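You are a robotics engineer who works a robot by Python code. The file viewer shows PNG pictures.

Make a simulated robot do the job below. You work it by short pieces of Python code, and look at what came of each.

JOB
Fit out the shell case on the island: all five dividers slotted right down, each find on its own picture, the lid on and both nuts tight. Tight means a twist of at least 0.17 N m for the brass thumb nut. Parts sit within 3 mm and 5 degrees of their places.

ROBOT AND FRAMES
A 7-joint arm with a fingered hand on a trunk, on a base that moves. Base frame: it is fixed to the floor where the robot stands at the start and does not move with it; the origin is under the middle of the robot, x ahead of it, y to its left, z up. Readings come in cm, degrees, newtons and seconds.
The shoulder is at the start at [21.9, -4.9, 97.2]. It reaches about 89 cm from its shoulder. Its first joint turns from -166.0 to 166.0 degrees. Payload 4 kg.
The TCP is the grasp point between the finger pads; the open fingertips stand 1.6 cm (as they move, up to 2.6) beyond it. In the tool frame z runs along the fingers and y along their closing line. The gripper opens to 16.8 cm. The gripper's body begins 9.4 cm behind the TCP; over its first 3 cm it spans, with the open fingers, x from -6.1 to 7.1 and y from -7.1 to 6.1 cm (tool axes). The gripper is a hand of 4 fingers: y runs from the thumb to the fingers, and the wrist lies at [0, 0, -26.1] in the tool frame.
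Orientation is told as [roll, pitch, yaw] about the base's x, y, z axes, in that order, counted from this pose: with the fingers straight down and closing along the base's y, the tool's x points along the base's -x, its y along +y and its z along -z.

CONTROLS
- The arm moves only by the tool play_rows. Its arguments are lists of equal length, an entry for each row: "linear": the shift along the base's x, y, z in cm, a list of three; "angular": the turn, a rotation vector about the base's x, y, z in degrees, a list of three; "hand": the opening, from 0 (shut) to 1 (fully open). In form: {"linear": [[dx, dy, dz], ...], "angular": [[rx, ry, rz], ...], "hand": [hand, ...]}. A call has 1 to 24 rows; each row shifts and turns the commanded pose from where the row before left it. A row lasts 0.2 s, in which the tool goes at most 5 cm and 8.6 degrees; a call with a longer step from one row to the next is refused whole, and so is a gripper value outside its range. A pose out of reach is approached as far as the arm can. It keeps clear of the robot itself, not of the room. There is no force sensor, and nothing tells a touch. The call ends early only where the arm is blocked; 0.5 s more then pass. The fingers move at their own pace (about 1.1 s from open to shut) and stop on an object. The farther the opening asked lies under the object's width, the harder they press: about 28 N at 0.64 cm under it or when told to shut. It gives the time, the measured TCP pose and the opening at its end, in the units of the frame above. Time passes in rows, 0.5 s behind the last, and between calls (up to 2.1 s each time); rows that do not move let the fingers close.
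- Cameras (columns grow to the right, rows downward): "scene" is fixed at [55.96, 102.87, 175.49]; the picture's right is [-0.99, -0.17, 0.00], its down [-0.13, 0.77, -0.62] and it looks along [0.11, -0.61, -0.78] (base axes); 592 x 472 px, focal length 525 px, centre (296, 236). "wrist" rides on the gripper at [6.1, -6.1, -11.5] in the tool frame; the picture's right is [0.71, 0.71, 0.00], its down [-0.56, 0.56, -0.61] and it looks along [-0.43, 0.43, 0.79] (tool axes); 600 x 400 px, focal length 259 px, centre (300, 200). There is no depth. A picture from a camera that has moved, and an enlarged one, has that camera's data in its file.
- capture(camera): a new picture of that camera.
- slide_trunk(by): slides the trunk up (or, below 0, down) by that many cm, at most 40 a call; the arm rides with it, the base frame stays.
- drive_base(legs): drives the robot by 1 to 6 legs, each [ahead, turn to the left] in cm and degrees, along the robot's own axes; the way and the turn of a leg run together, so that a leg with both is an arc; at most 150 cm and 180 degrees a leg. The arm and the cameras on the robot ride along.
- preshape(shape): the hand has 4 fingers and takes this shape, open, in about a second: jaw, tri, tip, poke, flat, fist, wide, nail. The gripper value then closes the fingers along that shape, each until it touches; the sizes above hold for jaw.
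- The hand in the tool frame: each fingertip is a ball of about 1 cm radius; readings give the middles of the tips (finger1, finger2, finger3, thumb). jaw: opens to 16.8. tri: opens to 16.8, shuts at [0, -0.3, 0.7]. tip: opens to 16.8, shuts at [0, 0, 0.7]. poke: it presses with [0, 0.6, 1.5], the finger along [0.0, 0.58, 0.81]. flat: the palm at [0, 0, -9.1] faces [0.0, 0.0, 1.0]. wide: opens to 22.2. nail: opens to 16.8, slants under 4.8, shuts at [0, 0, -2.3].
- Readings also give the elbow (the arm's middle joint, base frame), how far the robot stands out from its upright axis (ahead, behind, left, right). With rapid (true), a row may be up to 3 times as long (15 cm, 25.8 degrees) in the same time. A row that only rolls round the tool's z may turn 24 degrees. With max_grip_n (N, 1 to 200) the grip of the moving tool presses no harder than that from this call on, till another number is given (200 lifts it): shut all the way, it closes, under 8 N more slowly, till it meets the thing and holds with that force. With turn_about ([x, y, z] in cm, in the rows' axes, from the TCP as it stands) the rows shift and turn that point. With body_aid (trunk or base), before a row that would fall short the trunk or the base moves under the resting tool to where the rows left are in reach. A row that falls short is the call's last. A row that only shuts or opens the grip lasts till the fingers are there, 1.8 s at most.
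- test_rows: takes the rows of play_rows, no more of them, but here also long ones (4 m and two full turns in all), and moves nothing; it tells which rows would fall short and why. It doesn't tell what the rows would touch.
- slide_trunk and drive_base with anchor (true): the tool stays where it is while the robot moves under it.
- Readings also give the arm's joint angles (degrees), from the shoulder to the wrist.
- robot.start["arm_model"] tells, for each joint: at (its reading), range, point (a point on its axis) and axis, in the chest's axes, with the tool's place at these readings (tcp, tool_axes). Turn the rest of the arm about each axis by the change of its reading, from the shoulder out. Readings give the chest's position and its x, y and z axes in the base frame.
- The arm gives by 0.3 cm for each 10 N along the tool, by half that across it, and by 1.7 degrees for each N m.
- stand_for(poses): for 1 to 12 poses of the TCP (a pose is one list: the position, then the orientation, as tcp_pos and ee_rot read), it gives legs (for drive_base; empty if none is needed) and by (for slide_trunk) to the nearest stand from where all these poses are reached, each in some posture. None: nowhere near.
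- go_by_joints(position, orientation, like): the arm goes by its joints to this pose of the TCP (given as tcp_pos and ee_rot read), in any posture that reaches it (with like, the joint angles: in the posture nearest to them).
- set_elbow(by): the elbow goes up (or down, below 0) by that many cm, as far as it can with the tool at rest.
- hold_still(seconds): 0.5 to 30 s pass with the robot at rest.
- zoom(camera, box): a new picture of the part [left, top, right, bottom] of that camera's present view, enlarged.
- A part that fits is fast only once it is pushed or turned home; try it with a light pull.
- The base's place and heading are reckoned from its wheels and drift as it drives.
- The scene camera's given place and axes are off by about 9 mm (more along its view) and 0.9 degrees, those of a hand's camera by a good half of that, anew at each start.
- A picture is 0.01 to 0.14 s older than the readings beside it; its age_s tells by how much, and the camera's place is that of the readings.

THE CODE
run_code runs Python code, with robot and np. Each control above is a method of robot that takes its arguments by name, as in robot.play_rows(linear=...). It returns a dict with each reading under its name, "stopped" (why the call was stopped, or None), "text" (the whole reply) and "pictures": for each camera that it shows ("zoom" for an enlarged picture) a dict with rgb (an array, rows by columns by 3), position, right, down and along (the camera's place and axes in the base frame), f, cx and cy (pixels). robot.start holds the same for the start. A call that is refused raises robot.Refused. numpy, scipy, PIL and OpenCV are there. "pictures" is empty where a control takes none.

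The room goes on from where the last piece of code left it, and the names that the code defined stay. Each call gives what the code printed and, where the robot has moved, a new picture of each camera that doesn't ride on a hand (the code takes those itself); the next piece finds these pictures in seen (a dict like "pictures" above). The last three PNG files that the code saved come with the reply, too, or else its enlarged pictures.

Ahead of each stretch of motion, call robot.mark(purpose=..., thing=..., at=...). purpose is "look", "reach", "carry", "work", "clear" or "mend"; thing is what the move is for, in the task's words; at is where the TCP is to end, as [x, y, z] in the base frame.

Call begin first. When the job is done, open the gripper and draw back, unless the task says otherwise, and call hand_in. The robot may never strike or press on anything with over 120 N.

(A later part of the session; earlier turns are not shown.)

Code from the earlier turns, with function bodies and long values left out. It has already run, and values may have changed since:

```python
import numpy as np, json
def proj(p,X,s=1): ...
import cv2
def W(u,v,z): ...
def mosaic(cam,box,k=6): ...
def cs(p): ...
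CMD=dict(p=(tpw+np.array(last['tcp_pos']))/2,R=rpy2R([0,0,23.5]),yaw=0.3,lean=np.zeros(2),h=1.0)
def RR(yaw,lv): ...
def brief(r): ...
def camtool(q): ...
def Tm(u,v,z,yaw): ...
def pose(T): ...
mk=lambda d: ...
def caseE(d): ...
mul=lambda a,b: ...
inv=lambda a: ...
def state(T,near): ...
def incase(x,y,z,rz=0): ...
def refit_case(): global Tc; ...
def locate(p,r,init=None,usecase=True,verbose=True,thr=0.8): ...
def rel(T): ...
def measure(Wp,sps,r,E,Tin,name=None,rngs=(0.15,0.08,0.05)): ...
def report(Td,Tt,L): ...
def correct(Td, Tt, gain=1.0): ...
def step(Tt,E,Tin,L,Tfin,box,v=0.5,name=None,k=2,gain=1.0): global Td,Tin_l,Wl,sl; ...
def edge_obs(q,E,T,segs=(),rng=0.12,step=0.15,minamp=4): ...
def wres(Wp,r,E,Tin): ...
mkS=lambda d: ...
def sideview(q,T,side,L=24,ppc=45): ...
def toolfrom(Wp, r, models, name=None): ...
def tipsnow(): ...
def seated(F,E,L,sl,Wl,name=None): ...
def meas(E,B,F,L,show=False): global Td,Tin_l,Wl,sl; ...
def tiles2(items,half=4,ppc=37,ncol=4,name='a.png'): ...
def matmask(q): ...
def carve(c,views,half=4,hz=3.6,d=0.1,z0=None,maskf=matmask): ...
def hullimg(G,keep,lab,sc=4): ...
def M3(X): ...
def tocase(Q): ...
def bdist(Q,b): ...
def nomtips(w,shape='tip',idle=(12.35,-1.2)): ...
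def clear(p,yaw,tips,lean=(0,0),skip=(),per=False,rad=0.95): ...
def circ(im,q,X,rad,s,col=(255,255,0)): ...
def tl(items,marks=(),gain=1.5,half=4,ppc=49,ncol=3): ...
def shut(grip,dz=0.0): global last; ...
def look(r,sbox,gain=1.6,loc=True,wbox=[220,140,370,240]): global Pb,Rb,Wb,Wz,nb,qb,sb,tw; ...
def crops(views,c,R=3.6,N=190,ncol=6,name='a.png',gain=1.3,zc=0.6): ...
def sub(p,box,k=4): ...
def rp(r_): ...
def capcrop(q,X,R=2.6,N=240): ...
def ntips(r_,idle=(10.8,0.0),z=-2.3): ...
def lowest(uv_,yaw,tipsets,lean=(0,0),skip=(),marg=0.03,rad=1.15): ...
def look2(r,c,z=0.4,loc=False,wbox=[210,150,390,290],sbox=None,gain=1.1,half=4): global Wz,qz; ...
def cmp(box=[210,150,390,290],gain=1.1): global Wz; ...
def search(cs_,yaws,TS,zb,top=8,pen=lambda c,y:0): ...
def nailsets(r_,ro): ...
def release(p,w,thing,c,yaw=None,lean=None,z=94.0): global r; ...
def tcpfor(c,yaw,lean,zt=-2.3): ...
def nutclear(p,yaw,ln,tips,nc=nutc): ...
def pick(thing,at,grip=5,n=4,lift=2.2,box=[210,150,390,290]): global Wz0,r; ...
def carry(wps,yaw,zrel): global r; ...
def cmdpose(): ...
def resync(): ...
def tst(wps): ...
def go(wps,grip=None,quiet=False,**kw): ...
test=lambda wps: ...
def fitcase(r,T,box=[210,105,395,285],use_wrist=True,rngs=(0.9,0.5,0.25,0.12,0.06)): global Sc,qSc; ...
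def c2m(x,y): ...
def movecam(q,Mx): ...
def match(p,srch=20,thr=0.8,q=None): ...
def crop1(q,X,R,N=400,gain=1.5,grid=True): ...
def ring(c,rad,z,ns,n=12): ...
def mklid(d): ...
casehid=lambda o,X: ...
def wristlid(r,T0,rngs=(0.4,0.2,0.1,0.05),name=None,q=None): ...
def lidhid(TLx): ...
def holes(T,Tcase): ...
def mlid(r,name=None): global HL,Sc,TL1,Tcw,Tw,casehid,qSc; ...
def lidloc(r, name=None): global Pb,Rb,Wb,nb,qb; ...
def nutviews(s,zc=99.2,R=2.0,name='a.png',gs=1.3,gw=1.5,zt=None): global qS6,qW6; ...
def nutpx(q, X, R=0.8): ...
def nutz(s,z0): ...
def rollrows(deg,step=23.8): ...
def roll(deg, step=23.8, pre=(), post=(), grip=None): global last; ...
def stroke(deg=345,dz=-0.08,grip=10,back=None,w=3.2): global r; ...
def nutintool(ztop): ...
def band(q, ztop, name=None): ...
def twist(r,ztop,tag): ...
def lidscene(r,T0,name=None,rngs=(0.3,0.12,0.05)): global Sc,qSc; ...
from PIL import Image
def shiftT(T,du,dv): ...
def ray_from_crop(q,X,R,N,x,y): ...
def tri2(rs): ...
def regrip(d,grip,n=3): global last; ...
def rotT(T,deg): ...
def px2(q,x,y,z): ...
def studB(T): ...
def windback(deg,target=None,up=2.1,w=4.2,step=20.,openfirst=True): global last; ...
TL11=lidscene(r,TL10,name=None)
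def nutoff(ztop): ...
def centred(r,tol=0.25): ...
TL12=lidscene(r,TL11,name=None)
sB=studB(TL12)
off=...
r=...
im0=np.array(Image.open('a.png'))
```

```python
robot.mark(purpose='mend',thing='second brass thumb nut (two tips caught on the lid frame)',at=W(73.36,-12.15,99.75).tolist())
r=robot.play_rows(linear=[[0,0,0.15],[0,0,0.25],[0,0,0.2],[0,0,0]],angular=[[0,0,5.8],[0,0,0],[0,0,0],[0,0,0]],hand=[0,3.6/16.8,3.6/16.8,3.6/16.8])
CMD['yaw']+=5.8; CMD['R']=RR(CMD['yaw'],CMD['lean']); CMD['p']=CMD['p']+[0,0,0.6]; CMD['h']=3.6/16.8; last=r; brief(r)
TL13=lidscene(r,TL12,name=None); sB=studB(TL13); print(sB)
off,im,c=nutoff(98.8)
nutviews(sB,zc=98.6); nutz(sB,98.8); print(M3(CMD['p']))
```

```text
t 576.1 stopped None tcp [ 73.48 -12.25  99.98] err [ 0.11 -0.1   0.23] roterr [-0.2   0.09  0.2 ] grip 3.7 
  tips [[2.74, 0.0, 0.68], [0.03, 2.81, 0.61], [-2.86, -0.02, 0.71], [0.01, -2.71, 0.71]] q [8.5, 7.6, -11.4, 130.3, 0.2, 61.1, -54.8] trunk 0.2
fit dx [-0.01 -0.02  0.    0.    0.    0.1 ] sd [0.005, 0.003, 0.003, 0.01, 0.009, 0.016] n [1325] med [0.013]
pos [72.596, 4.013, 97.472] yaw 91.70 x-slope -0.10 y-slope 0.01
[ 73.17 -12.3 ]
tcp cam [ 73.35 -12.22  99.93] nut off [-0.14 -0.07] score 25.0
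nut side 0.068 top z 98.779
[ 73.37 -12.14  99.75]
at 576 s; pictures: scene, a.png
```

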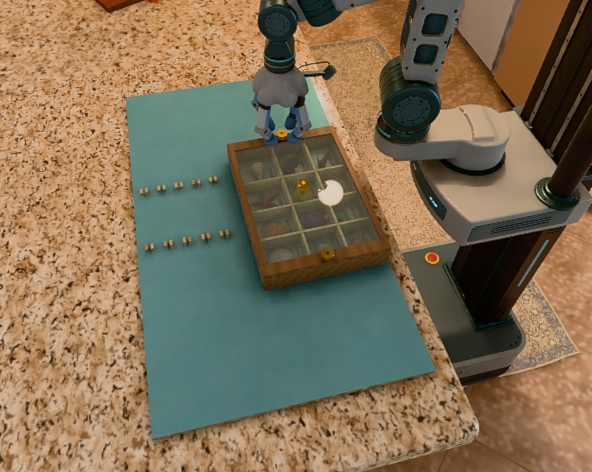

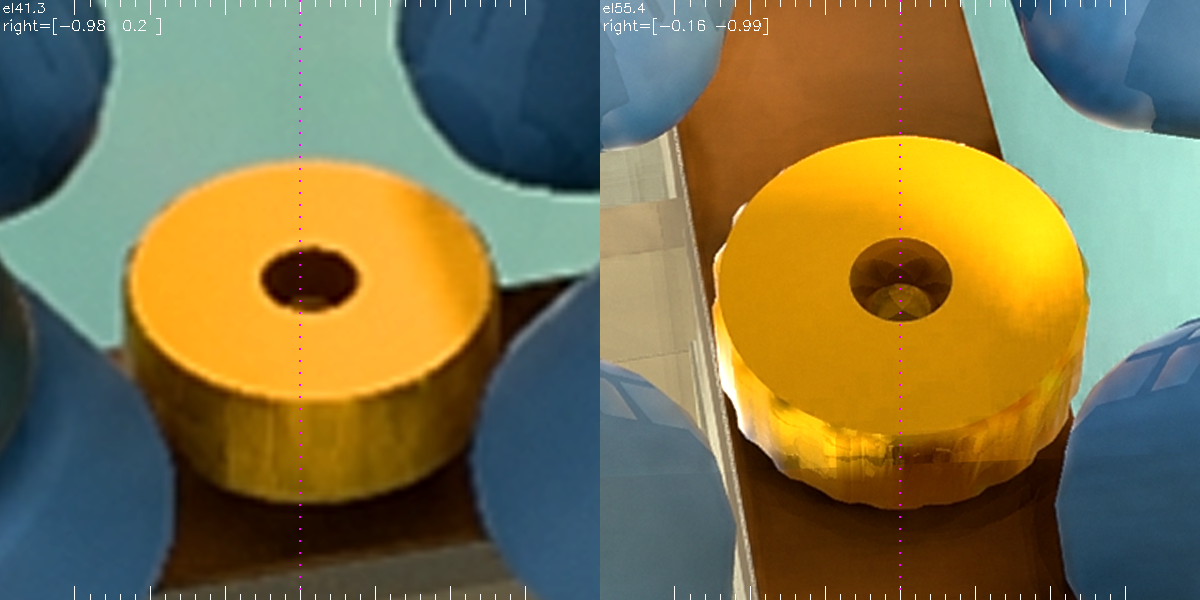

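```python
def studA(T):
    c=M3(T[1])[:2]; y=M3(T[0][:,0])[:2]; y=y/np.linalg.norm(y); y=y*np.sign(y[1]); return c+16.33*y
def nutcrop(s,z,n=4,R=0.6):
    X=W(s[0],s[1],z); p=proj(cs(robot.capture(camera='scene')['pictures']['scene']),X); acc=0
    for i in range(n):
        zz=robot.zoom(camera='scene',box=[int(p[0])-45+i,int(p[1])-36+i%2,int(p[0])+45+i,int(p[1])+36+i%2])['pictures']['zoom']; zz=dict(zz); 
        acc=acc+crop1(cs(zz),X,R,N=600,gain=1.0,grid=False).astype(np.float32)
    im=(np.clip(acc/n/255,0,1)**0.5*255).astype(np.uint8)
    for a in range(0,600,25): im[a,:12 if a%50 else 24]=255
    return im
Image.fromarray(np.hstack([nutcrop(studA(TL13),98.68),nutcrop(sB,98.78)])).save('a.png')
```

```text
at 576 s; pictures: a.png
```

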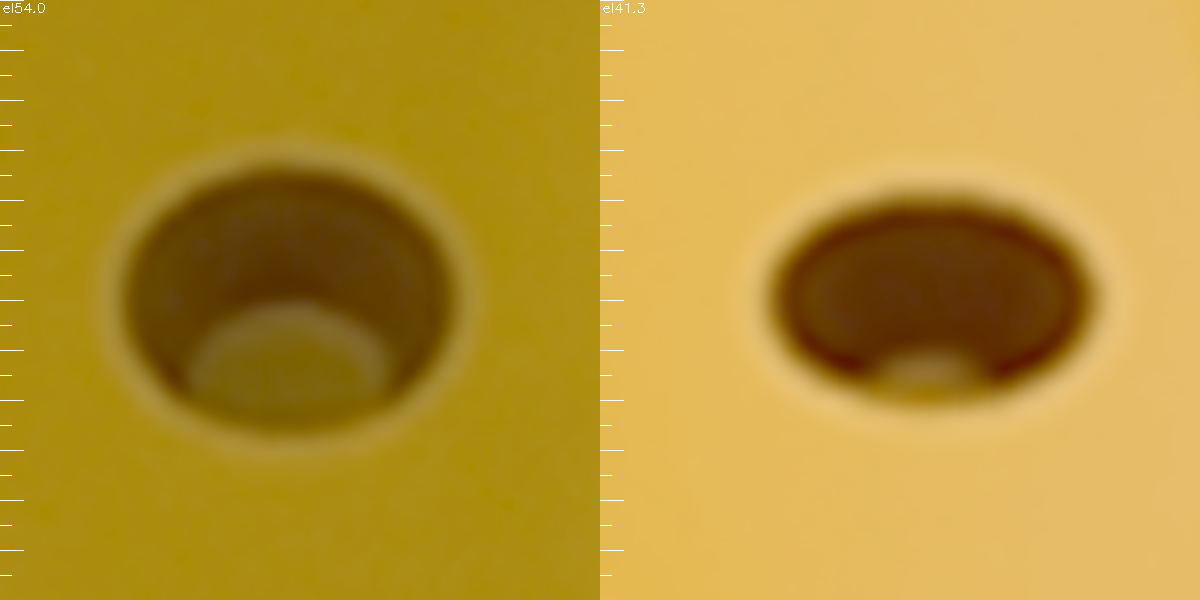

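```python
robot.mark(purpose='work',thing='second brass thumb nut',at=W(73.28,-12.19,99.26).tolist())
r=go([dict(d=(-0.09,-0.05,-0.49),v=0.3)])
r=regrip((0,0,0),11)
def ok2(r):
    t=np.array(r['fingertips']); rad=np.array([t[0,0],t[1,1],-t[2,0],-t[3,1]]); return centred(r) and rad.max()<2.2
BANDS=[]
if ok2(r):
    twist(r,98.78,'start')
    for k,a in enumerate((45,30)):
        r=roll(-a,step=11.3); ok=ok2(r); lag=twist(r,98.78,'step %d'%k)
        if not ok or lag>0.4: break
Image.open('a.png').save('b.png')
nutviews(sB,zc=98.6); nutz(sB,98.8)
```

```text
t 577.0 stopped None tcp [ 73.1  -12.29  99.39] err [-0.18 -0.1   0.13] roterr [-0.13  0.16  0.2 ] grip 3.68 
  tips [[2.67, 0.0, 0.67], [0.03, 2.81, 0.61], [-2.86, -0.02, 0.71], [0.01, -2.71, 0.71]] q [8.6, 7.6, -11.2, 131.3, 0.2, 59.9, -54.9] trunk 0.2
t 578.3 stopped None tcp [ 73.13 -12.28  99.34] err [-0.15 -0.09  0.08] roterr [-0.13  0.16  0.2 ] grip 2.96 
  tips [[1.87, 0.05, 0.6], [0.05, 1.9, 0.37], [-1.85, -0.01, 0.54], [-0.02, -1.98, 0.37]] q [8.6, 7.6, -11.1, 131.4, 0.1, 59.8, -54.9] trunk 0.2
grip off [ 0.01 -0.04] ok True
start lag 0.20 cam 0.17
t 580.4 stopped None tcp [ 73.11 -12.29  99.37] err [-0.17 -0.1   0.11] roterr [ 0.1  -0.01  0.1 ] grip 2.92 
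  tips [[1.87, 0.05, 0.6], [0.05, 1.9, 0.37], [-1.85, -0.01, 0.54], [-0.02, -1.98, 0.37]] q [2.0, 18.8, -10.3, 130.6, -0.3, 59.8, -14.1] trunk 0.2
grip off [ 0.01 -0.04] ok True
step 0 lag 0.10 cam 0.08
t 581.6 stopped None tcp [ 73.1  -12.3   99.38] err [-0.17 -0.11  0.12] roterr [ 0.36 -0.01  0.3 ] grip 2.92 
  tips [[1.87, 0.05, 0.6], [0.05, 1.9, 0.37], [-1.85, -0.01, 0.54], [-0.02, -1.98, 0.37]] q [-2.3, 25.9, -9.3, 129.5, -0.4, 59.8, 13.2] trunk 0.2
grip off [ 0.01 -0.04] ok True
step 1 lag 0.30 cam 0.15
hole not seen
at 582 s; pictures: scene, b.png, a.png
```

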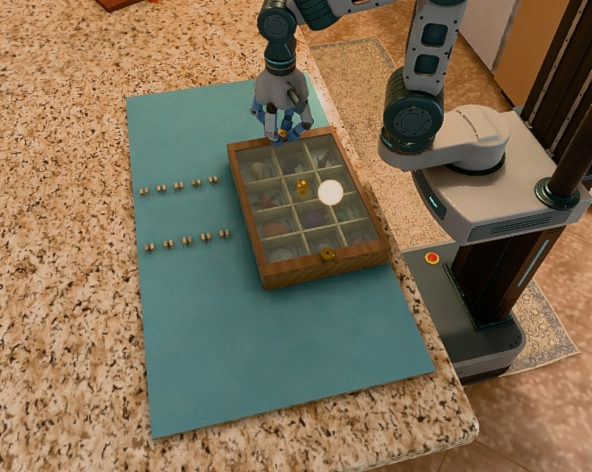

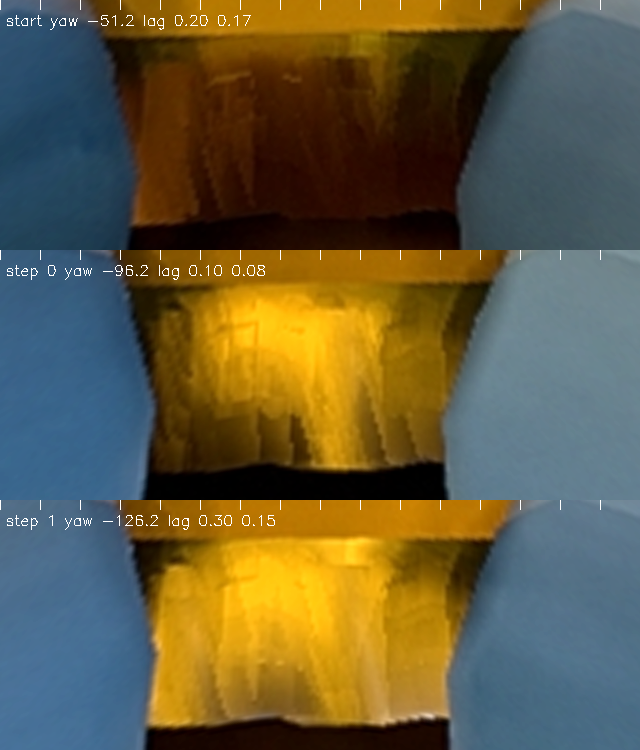

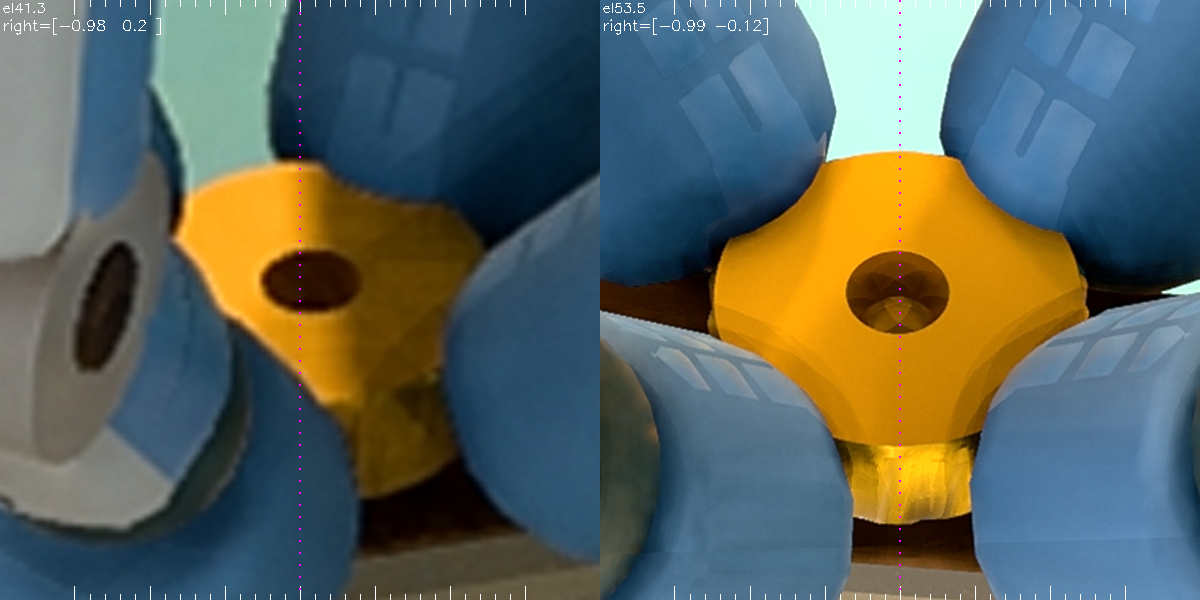

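```python
BANDS=BANDS[-1:]
for k,a in enumerate((25,25,25)):
    r=roll(-a,step=10); ok=ok2(r); lag=twist(r,98.77,'step %d'%(k+2))
    if not ok or lag>0.4: break
```

```text
t 582.9 stopped None tcp [ 73.11 -12.31  99.4 ] err [-0.16 -0.11  0.14] roterr [-0.09 -0.05  0.3 ] grip 2.89 
  tips [[1.87, 0.05, 0.6], [0.05, 1.9, 0.37], [-1.85, -0.01, 0.54], [-0.02, -1.98, 0.37]] q [-6.0, 31.2, -8.3, 128.5, 0.2, 59.6, 36.1] trunk 0.2
grip off [ 0.01 -0.04] ok True
step 2 lag 0.30 cam 0.13
t 584.0 stopped None tcp [ 73.1  -12.32  99.39] err [-0.18 -0.13  0.13] roterr [ 0.01 -0.2   0.  ] grip 2.89 
  tips [[1.87, 0.05, 0.6], [0.05, 1.95, 0.38], [-1.85, -0.01, 0.54], [-0.02, -1.98, 0.37]] q [-9.2, 36.6, -7.3, 127.5, -0.4, 59.5, 59.6] trunk 0.2
grip off [ 0.01 -0.02] ok True
step 3 lag 0.00 cam -0.03
t 585.1 stopped None tcp [ 73.1  -12.32  99.39] err [-0.18 -0.13  0.13] roterr [ 0.11 -0.26 -0.1 ] grip 2.89 
  tips [[1.87, 0.05, 0.6], [0.05, 1.95, 0.38], [-1.85, -0.01, 0.54], [-0.02, -1.98, 0.37]] q [-12.4, 41.3, -5.9, 126.2, -0.5, 59.6, 83.3] trunk 0.2
grip off [ 0.01 -0.02] ok True
step 4 lag -0.10 cam -0.22
at 585 s; pictures: scene, a.png
```

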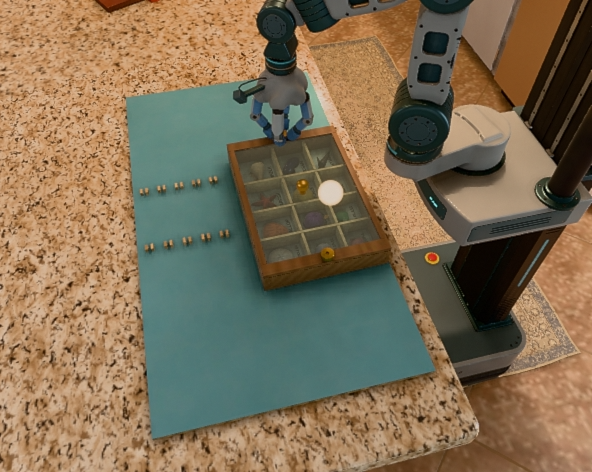

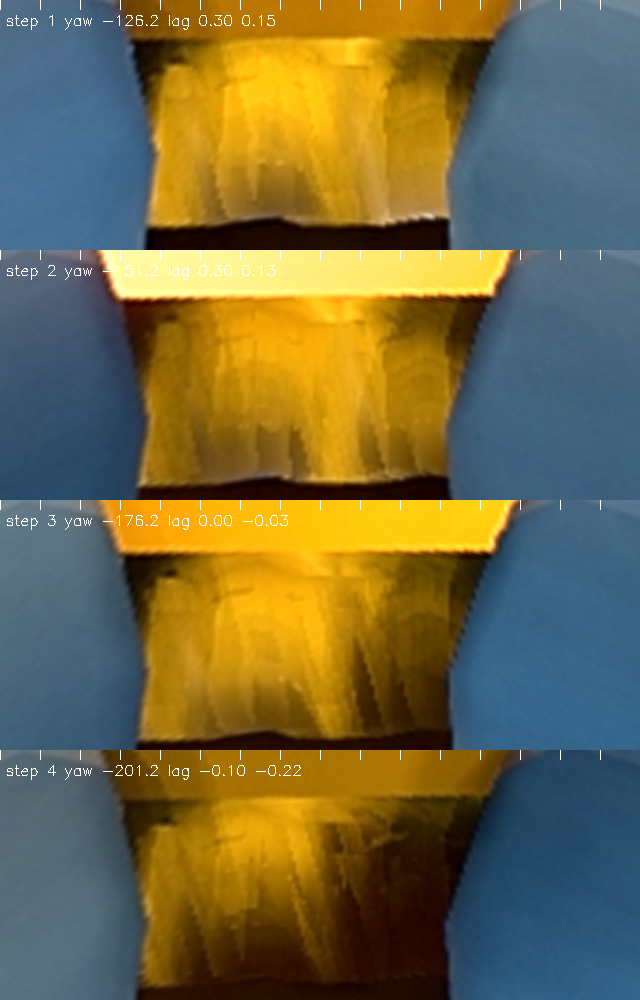

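```python
BANDS=BANDS[-1:]
for k,a in enumerate((20,20,20)):
    r=roll(-a,step=10); ok=ok2(r); lag=twist(r,98.75,'step %d'%(k+5))
    if not ok or lag>0.3: break
```

```text
t 586.1 stopped None tcp [ 73.09 -12.34  99.44] err [-0.19 -0.15  0.18] roterr [ 0.02 -0.28  0.1 ] grip 2.75 
  tips [[1.75, 0.03, 0.5], [-0.02, 1.8, 0.3], [-1.86, -0.04, 0.61], [0.0, -1.92, 0.36]] q [-14.9, 44.6, -4.9, 125.0, -0.1, 59.7, 101.9] trunk 0.2
grip off [-0.06 -0.06] ok True
step 5 lag 0.10 cam 0.06
t 587.2 stopped None tcp [ 73.2  -12.3   99.41] err [-0.07 -0.11  0.15] roterr [0.09 0.05 0.2 ] grip 2.78 
  tips [[1.74, 0.05, 0.62], [-0.02, 1.8, 0.3], [-1.86, -0.04, 0.61], [0.0, -1.92, 0.36]] q [-17.1, 47.7, -3.8, 123.8, 0.0, 60.1, 120.8] trunk 0.2
grip off [-0.06 -0.06] ok True
step 6 lag 0.20 cam 0.13
t 588.3 stopped None tcp [ 73.19 -12.28  99.42] err [-0.08 -0.08  0.16] roterr [0.18 0.13 0.4 ] grip 2.77 
  tips [[1.74, 0.05, 0.62], [-0.02, 1.73, 0.24], [-1.86, -0.04, 0.61], [0.0, -1.92, 0.36]] q [-19.3, 50.6, -2.8, 122.7, -0.1, 60.2, 139.9] trunk 0.2
grip off [-0.06 -0.09] ok True
step 7 lag 0.40 cam 0.32
at 588 s; pictures: scene, a.png
```

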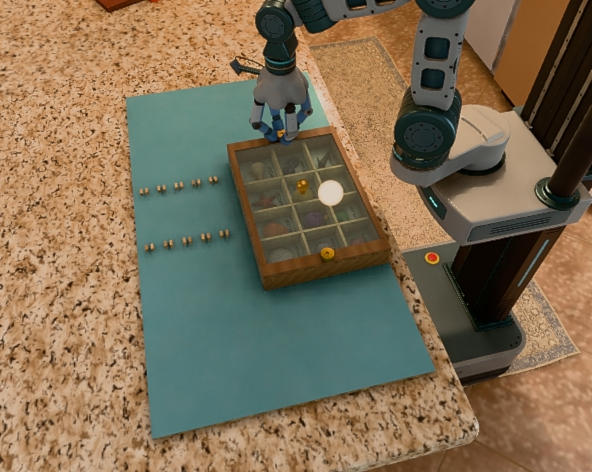

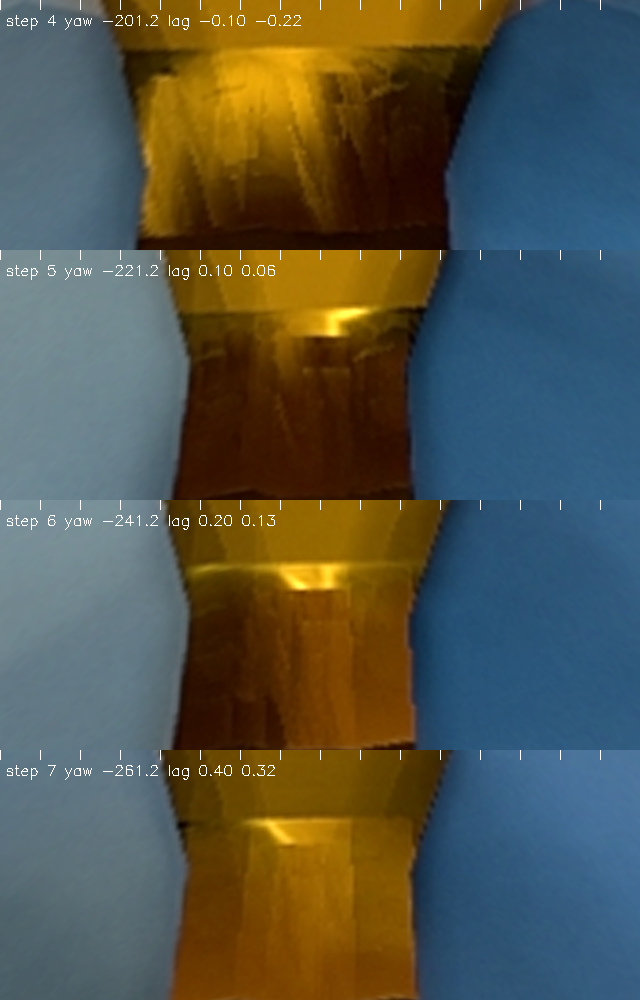

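```python
nutviews(sB,zc=98.6); nutz(sB,98.75)
im=np.vstack([np.clip((b/255.)**0.6*255,0,255).astype(np.uint8) for b in BANDS[-4:]]); Image.fromarray(im).save('b.png')
```

```text
hole not seen
at 588 s; pictures: a.png, b.png
```

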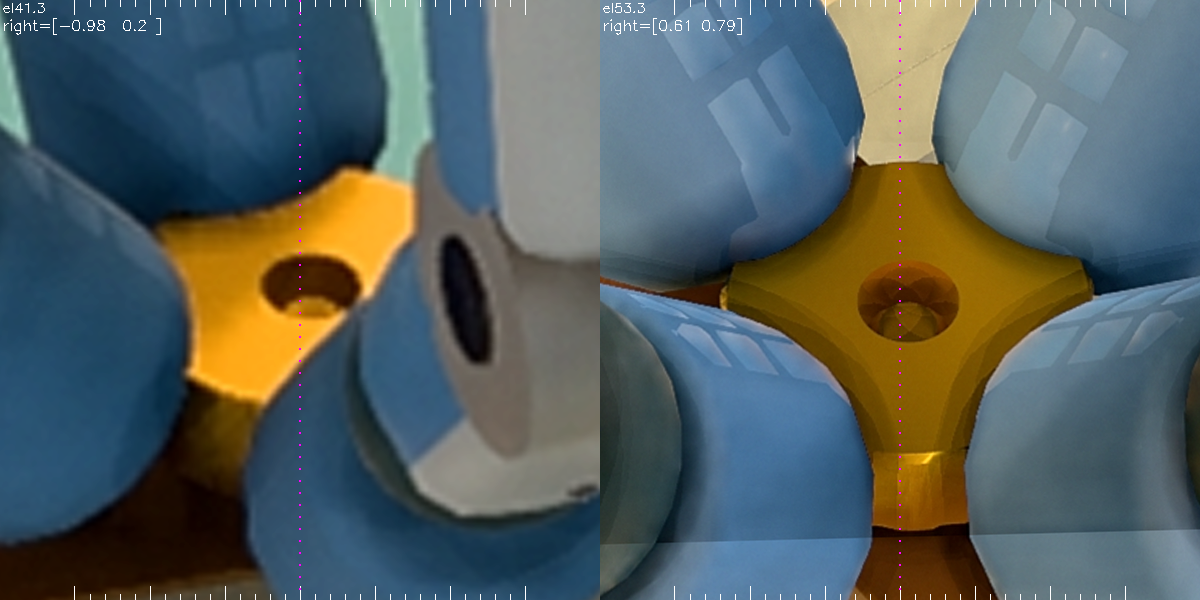

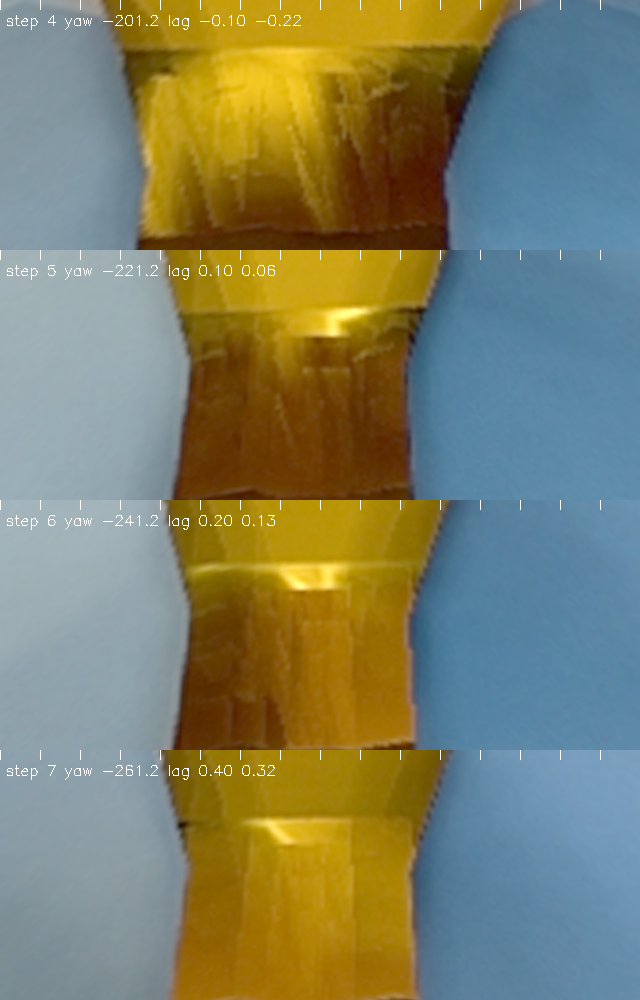

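```python
r=windback(101.2,up=1.6,w=3.8,step=20)
TL14=lidscene(r,TL13,name=None); sB=studB(TL14); print(sB)
off,im,c=nutoff(98.77)
if np.abs(off).max()<0.35:
    r=go([dict(d=(off[0]*0.5,off[1]*0.5,-0.9),v=0.8),dict(d=(0,0,-0.74),v=0.4)])
    off,im,c=nutoff(98.77)
nutviews(sB,zc=98.6); nutz(sB,98.75); print(M3(CMD['p']),CMD['yaw'])
```

```text
t 591.5 stopped None tcp [ 73.21 -12.29 100.97] err [-0.07 -0.1   0.11] roterr [-0.26  0.12 -0.1 ] grip 3.7 
  tips [[2.9, 0.03, 0.66], [-0.02, 2.78, 0.55], [-2.86, 0.0, 0.71], [-0.05, -2.77, 0.73]] q [-7.2, 32.6, -9.1, 125.8, 0.5, 63.4, 44.6] trunk 0.2
fit dx [-0.01  0.    0.    0.   -0.    0.02] sd [0.005, 0.003, 0.003, 0.01, 0.01, 0.016] n [1367] med [0.013]
pos [72.592, 4.02, 97.471] yaw 91.68 x-slope -0.11 y-slope 0.01
[ 73.16 -12.29]
tcp cam [ 73.16 -12.13 101.07] nut off [-0.03 -0.04] score 22.1
t 592.8 stopped None tcp [ 73.17 -12.28  99.53] err [-0.09 -0.06  0.31] roterr [-0.22  0.03 -0.1 ] grip 3.69 
  tips [[2.85, -0.04, 0.67], [-0.02, 2.78, 0.55], [-2.86, 0.0, 0.71], [-0.05, -2.77, 0.73]] q [-7.1, 32.8, -7.8, 128.0, 0.3, 59.8, 44.5] trunk 0.2
tcp cam [ 73.08 -12.22  99.49] nut off [ 0.01 -0.01] score 21.7
nut side 0.068 top z 98.734
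[ 73.26 -12.22  99.22] -160.0
at 593 s; pictures: scene, a.png
```

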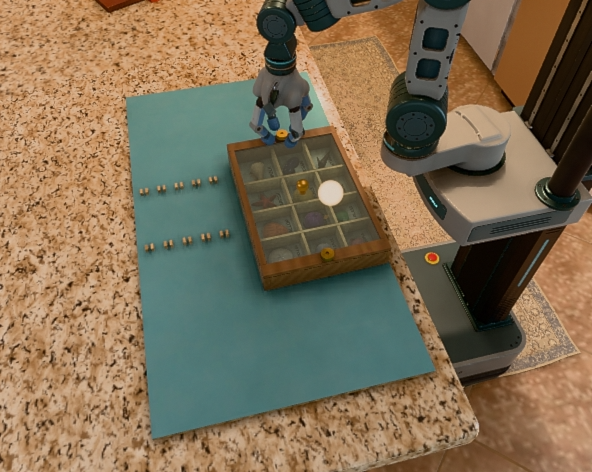

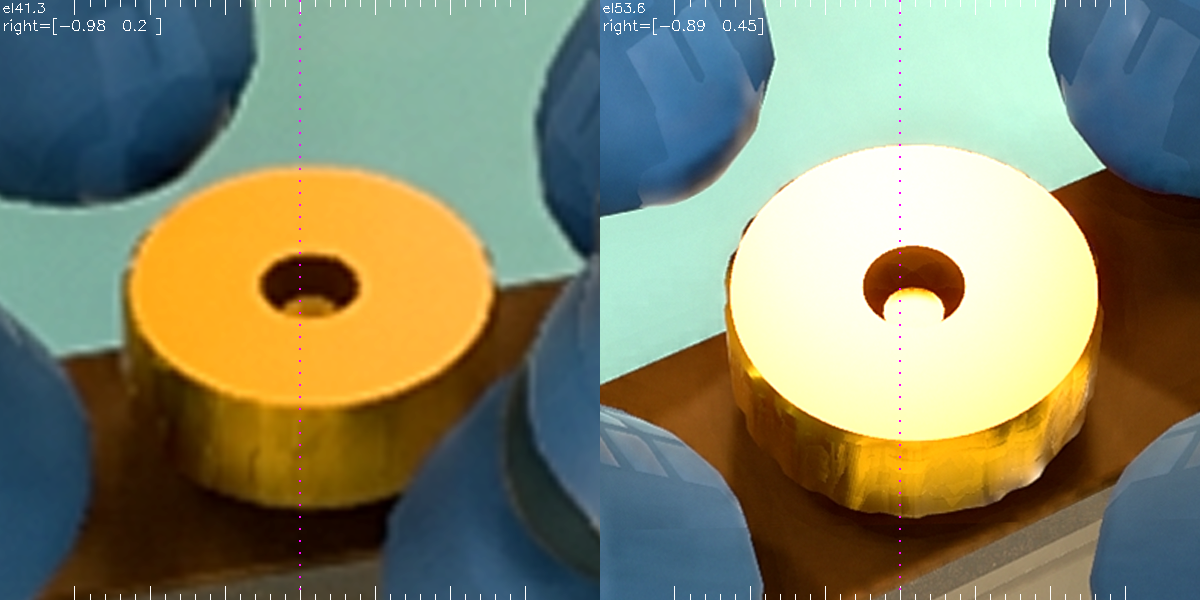

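```python
r=regrip((0,0,-0.08),15)
BANDS=[]
if ok2(r):
    l0=twist(r,98.77,'start')
    for k,a in enumerate((12,12)):
        r=roll(-a,step=6); ok=ok2(r); lag=twist(r,98.77,'step %d'%k)
        if not ok or lag>0.6: break
```

```text
t 594.5 stopped None tcp [ 73.18 -12.23  99.45] err [-0.08 -0.01  0.31] roterr [-0.22  0.03  0.  ] grip 1.41 
  tips [[1.56, 0.04, 0.66], [0.02, 1.53, 0.64], [-1.46, -0.02, 0.49], [-0.02, -1.47, 0.63]] q [-7.0, 32.8, -7.9, 128.2, 0.2, 59.7, 44.5] trunk 0.2
grip off [0.05 0.03] ok False
at 594 s; pictures: scene
```

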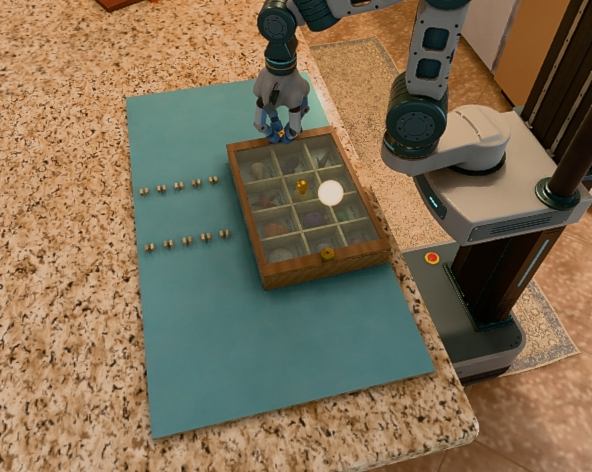

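```python
nutviews(sB,zc=98.6,R=3.0,gw=0.9); print(M3(camtool(qW6)[0]))
Sz=mosaic('scene',[245,95,325,165],6); Image.fromarray(cv2.resize(np.clip(Sz['rgb']*1.6,0,255).astype(np.uint8),None,fx=2,fy=2,interpolation=cv2.INTER_CUBIC)).save('s.png')
```

```text
[ 73.2  -12.29  99.52]
at 595 s; pictures: a.png, s.png
```

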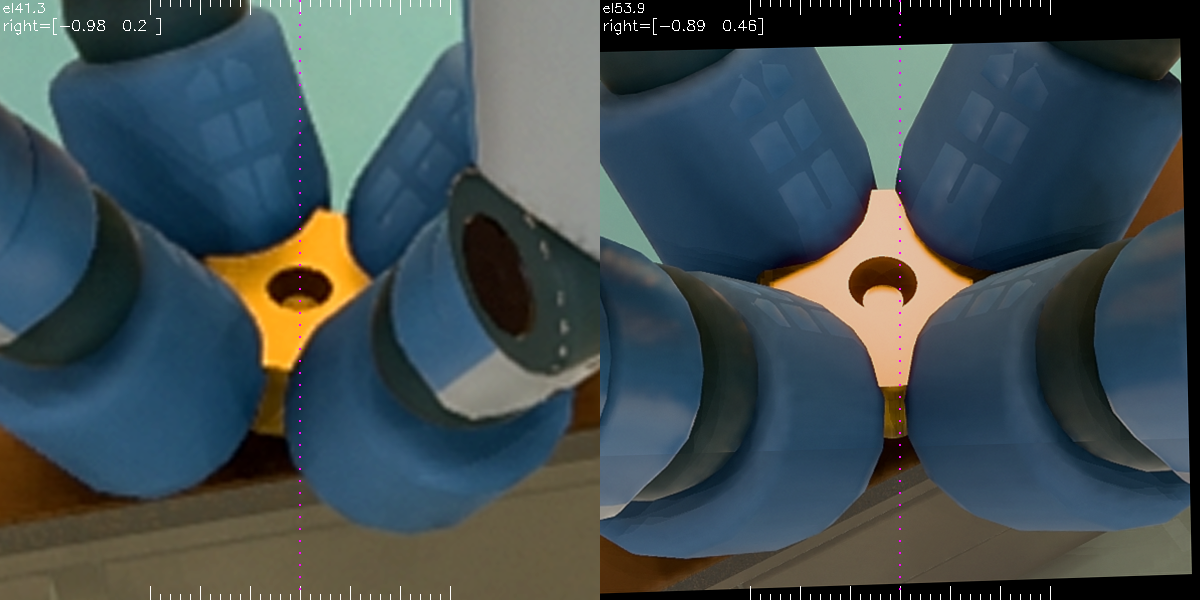

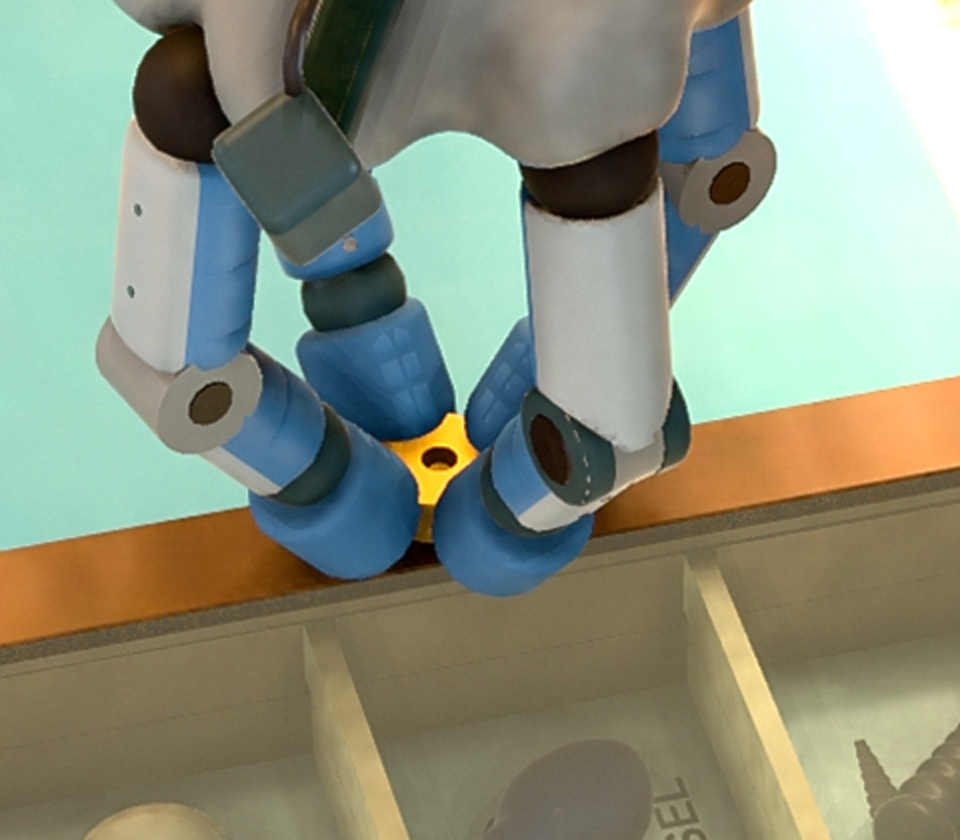

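```python
r=regrip((0,0,-0.13),14,n=2)
BANDS=[]
l0=twist(r,98.77,'start')
t=np.array(r['fingertips']); e=np.array([(t[0,0]+t[2,0])/2,(t[1,1]+t[3,1])/2])
if np.abs(e).max()<0.2 and r['grip_width']>1.0:
    r=roll(-10,step=5); lag=twist(r,98.77,'step 0')
Image.open('a.png').save('b.png'); nutviews(sB,zc=98.6,gw=0.9)
```

```text
t 595.6 stopped None tcp [ 73.21 -12.22  99.31] err [-0.06 -0.    0.3 ] roterr [-0.15 -0.16 -0.  ] grip 1.4 
  tips [[1.56, 0.04, 0.66], [-0.06, 1.7, 0.61], [-1.52, 0.02, 0.49], [0.0, -1.35, 0.59]] q [-7.1, 32.8, -7.7, 128.1, 0.2, 59.5, 44.5] trunk 0.2
start lag -0.00 cam 0.01
t 596.7 stopped None tcp [ 73.12 -12.22  99.43] err [-0.15 -0.01  0.42] roterr [-0.21  0.06  0.2 ] grip 1.36 
  tips [[1.82, -0.02, 0.62], [0.01, 1.89, 0.71], [-1.38, -0.02, 0.46], [-0.03, -1.19, 0.53]] q [-8.5, 34.7, -7.4, 127.7, 0.3, 59.7, 53.6] trunk 0.2
step 0 lag 0.20 cam 0.18
at 597 s; pictures: scene, b.png, a.png
```

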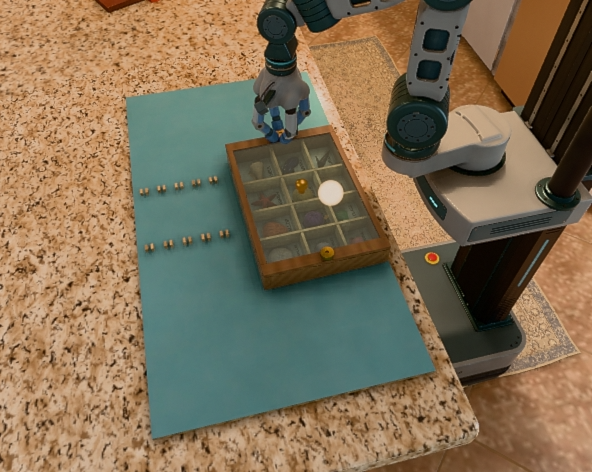

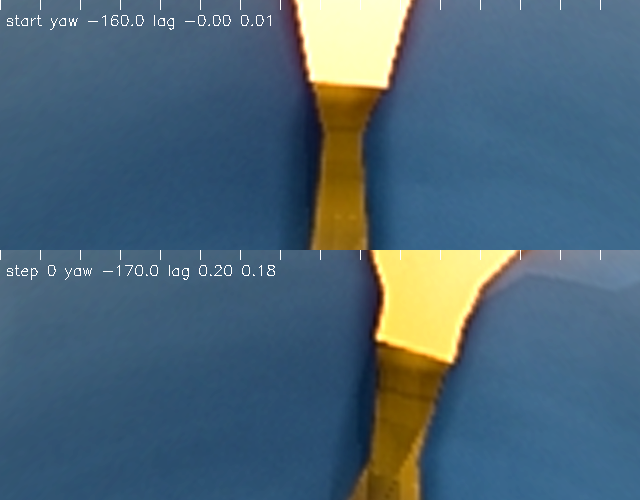

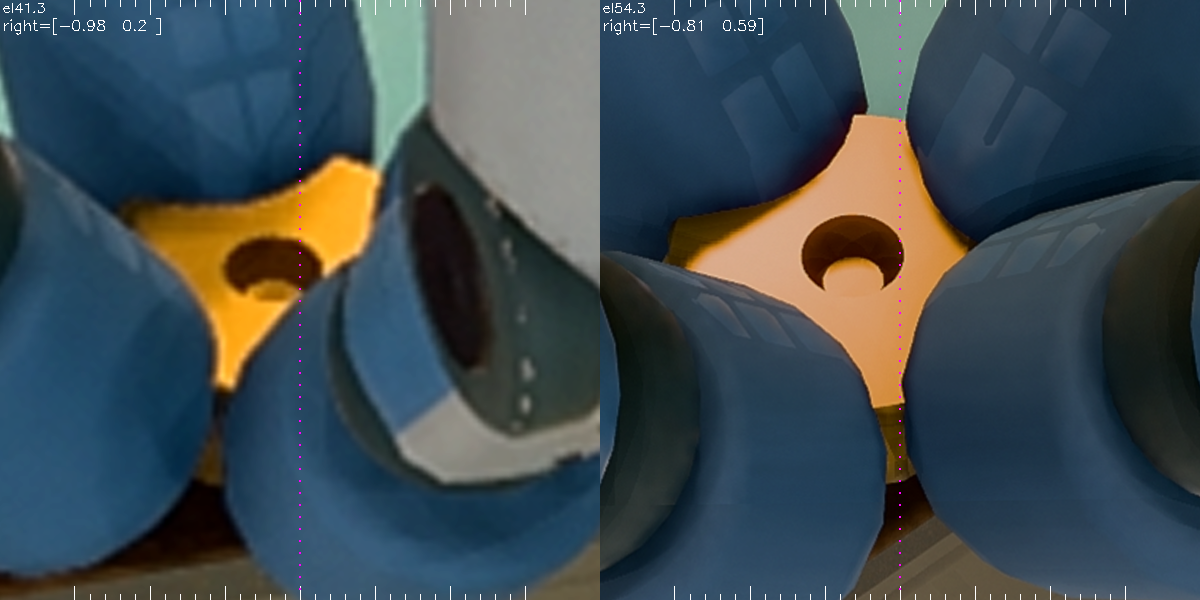

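```python
robot.mark(purpose='mend',thing='second brass thumb nut (grip too high)',at=W(73.5,-12.3,99.1).tolist())
r=robot.play_rows(linear=[[0,0,0.15],[0,0,0],W(0.1,-0.04,0.25).tolist(),W(0.1,-0.04,0.1).tolist()],angular=[[0,0,0],[0,0,0],[0,0,5],[0,0,5]],hand=[3.7/16.8]*4)
CMD['yaw']+=10; CMD['R']=RR(CMD['yaw'],CMD['lean']); CMD['p']=CMD['p']+W(0.2,-0.08,0.5); CMD['h']=3.7/16.8; last=r; brief(r)
TL15=lidscene(r,TL14,name=None); sB=studB(TL15); print(sB)
off,im,c=nutoff(98.77)
nutviews(sB,zc=98.6,gw=0.9); nutz(sB,98.75); print(M3(CMD['p']),CMD['yaw'])
```

```text
t 598.0 stopped None tcp [ 73.29 -12.46  99.73] err [-0.18 -0.16  0.22] roterr [-0.21 -0.29  0.1 ] grip 3.6 
  tips [[2.81, -0.03, 0.7], [0.05, 2.84, 0.61], [-2.67, 0.03, 0.65], [0.02, -2.71, 0.64]] q [-7.0, 32.7, -7.9, 127.6, 0.2, 60.0, 44.3] trunk 0.2
fit dx [ 0.29 -0.2   0.   -0.   -0.   -0.74] sd [0.005, 0.003, 0.003, 0.01, 0.009, 0.016] n [1334] med [0.014]
pos [72.802, 3.738, 97.471] yaw 92.42 x-slope -0.11 y-slope 0.01
[ 73.58 -12.56]
tcp cam [ 73.29 -12.36  99.73] nut off [ 0.12 -0.17] score 22.0
nut side 0.173 top z 98.766
[ 73.46 -12.3   99.51] -160.0
at 598 s; pictures: scene, a.png
```

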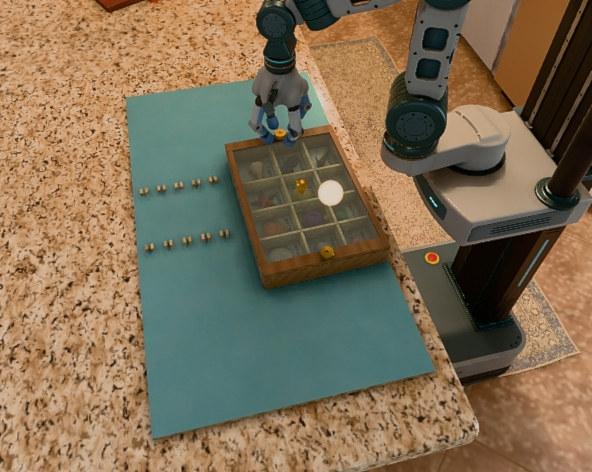

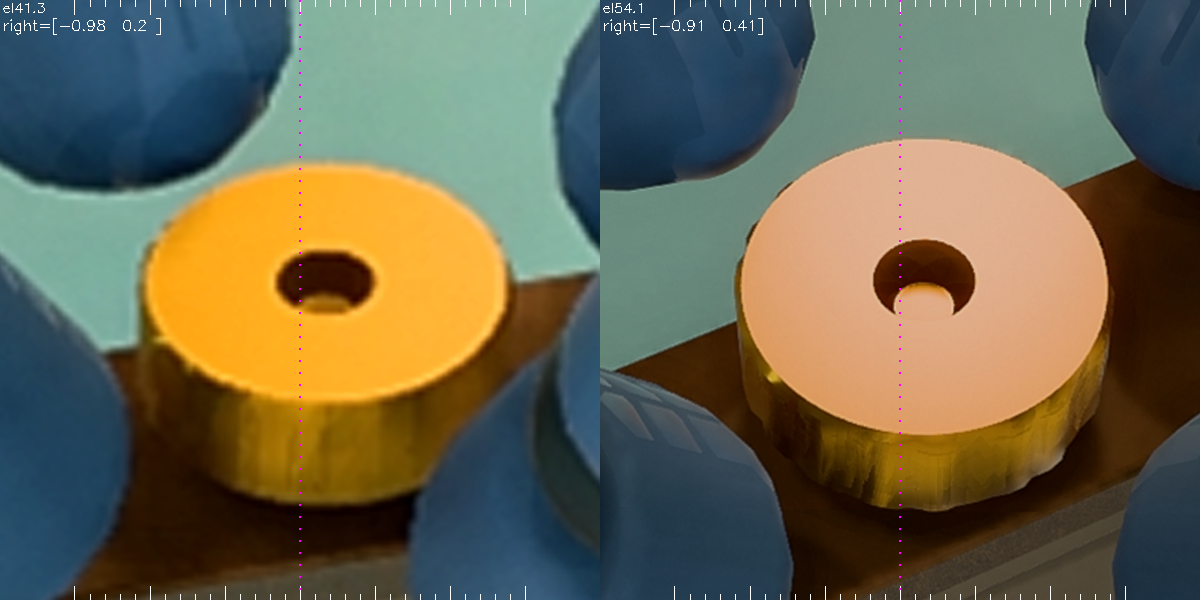

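```python
robot.mark(purpose='work',thing='second brass thumb nut',at=W(73.58,-12.46,99.1).tolist())
r=go([dict(d=(0.12,-0.16,-0.15),t=1),dict(d=(0,0,-0.27),t=1)])
off,im,c=nutoff(98.77); print(M3(CMD['p']))
```

```text
t 598.6 stopped None tcp [ 73.47 -12.51  99.54] err [-0.11 -0.05  0.45] roterr [-0.21 -0.29 -0.  ] grip 3.6 
  tips [[2.81, -0.03, 0.7], [0.05, 2.84, 0.61], [-2.75, -0.09, 0.77], [0.02, -2.71, 0.64]] q [-6.8, 32.6, -7.3, 127.5, 0.2, 59.4, 44.4] trunk 0.2
tcp cam [ 73.51 -12.31  99.44] nut off [-0.03 -0.04] score 21.3
[ 73.58 -12.46  99.09]
at 599 s; pictures: scene, 3677_zoom.png, 3678_zoom.png
```

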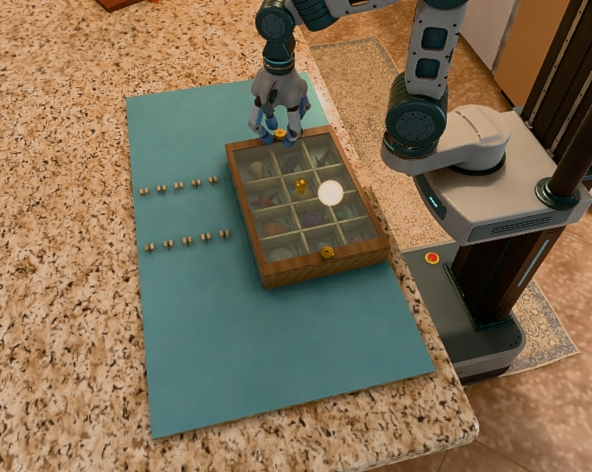

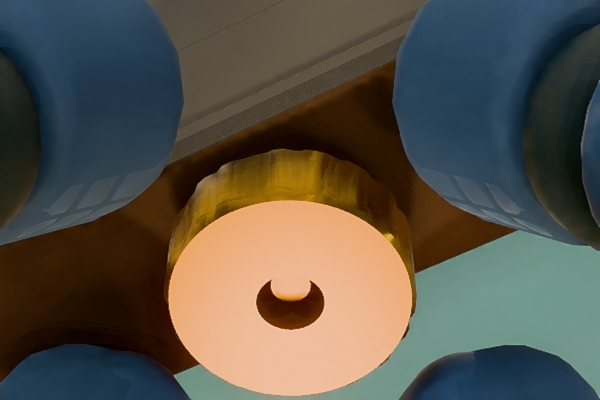

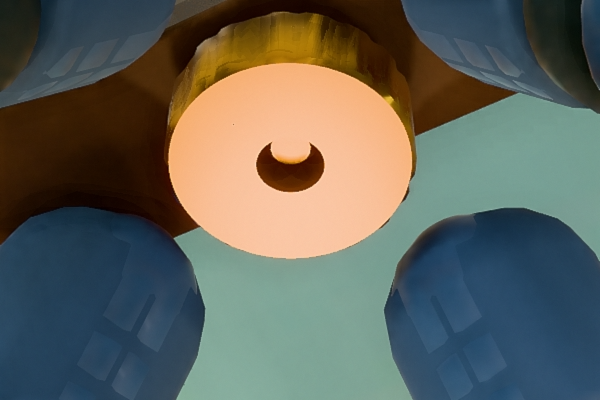

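```python
r=regrip((0,0,0),12)
BANDS=[]; ok=ok2(r); l0=twist(r,98.77,'start')
Image.open('a.png').save('b.png'); nutviews(sB,zc=98.6,gw=0.9); print(M3(camtool(qW6)[0]))
```

```text
t 600.3 stopped None tcp [ 73.57 -12.47  99.4 ] err [-0.02 -0.01  0.31] roterr [-0.19 -0.07  0.3 ] grip 1.46 
  tips [[1.62, -0.03, 0.58], [0.03, 1.74, 0.65], [-1.58, -0.02, 0.6], [0.04, -1.39, 0.64]] q [-6.8, 32.5, -7.0, 127.3, 0.1, 59.7, 44.4] trunk 0.2
grip off [0.02 0.18] ok False
start lag 0.30 cam 0.24
[ 73.45 -12.31  99.38]
at 600 s; pictures: scene, b.png, a.png
```

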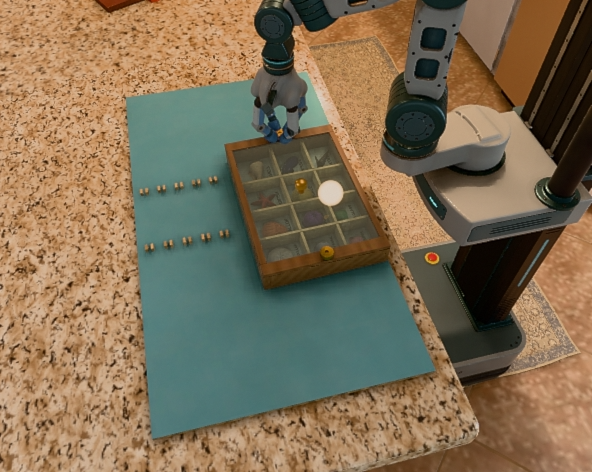

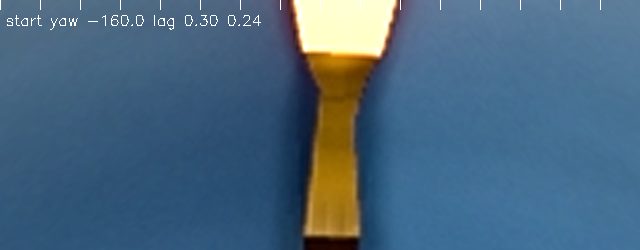

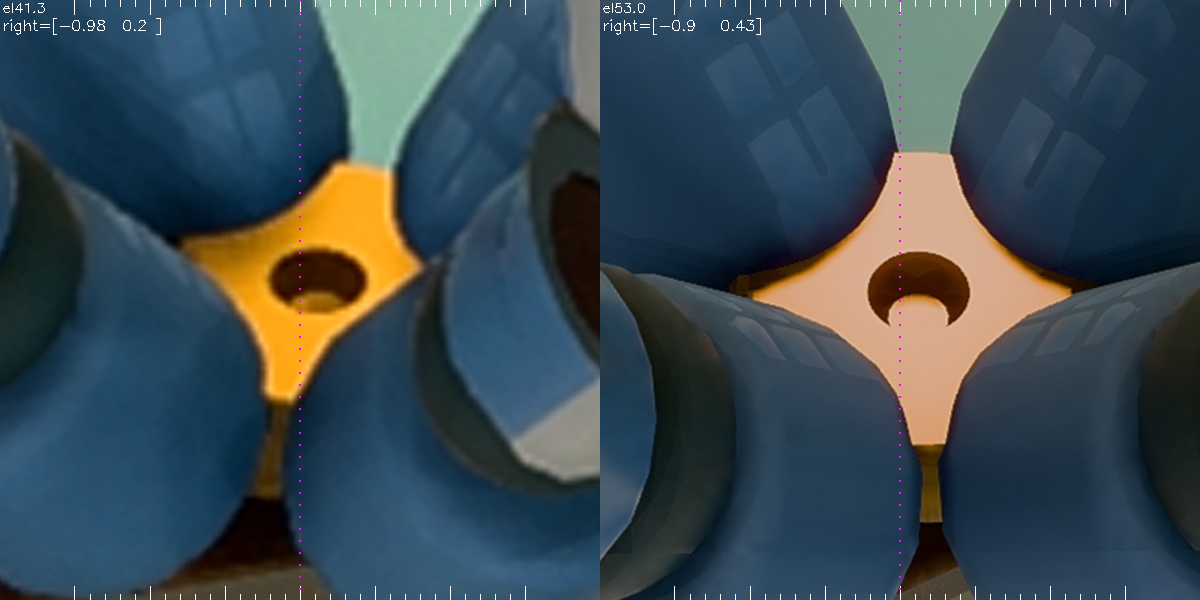

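```python
def asym(r):
    t=np.array(r['fingertips']); return np.array([(t[0,0]+t[2,0])/2,(t[1,1]+t[3,1])/2])
for k in range(3):
    r=roll(-6,step=4); lag=twist(r,98.77,'step %d'%k); e=asym(r); off,im,c=nutoff(98.75); print('asym',e)
    if lag>0.65 or np.abs(e).max()>0.33 or np.abs(off).max()>0.25: break
Image.open('a.png').save('b.png'); nutviews(sB,zc=98.6,gw=0.9)
```

```text
t 601.4 stopped None tcp [ 73.54 -12.35  99.32] err [-0.04  0.11  0.23] roterr [-0.1  -0.44  0.4 ] grip 1.38 
  tips [[1.5, 0.07, 0.6], [0.04, 2.01, 0.69], [-1.58, -0.02, 0.6], [-0.04, -1.29, 0.62]] q [-7.7, 33.8, -7.0, 127.3, 0.0, 59.4, 50.0] trunk 0.2
step 0 lag 0.40 cam 0.33
tcp cam [ 73.58 -12.33  99.41] nut off [ 0.01 -0.47] score 21.2
asym [-0.04  0.36]
at 602 s; pictures: scene, b.png, a.png
```

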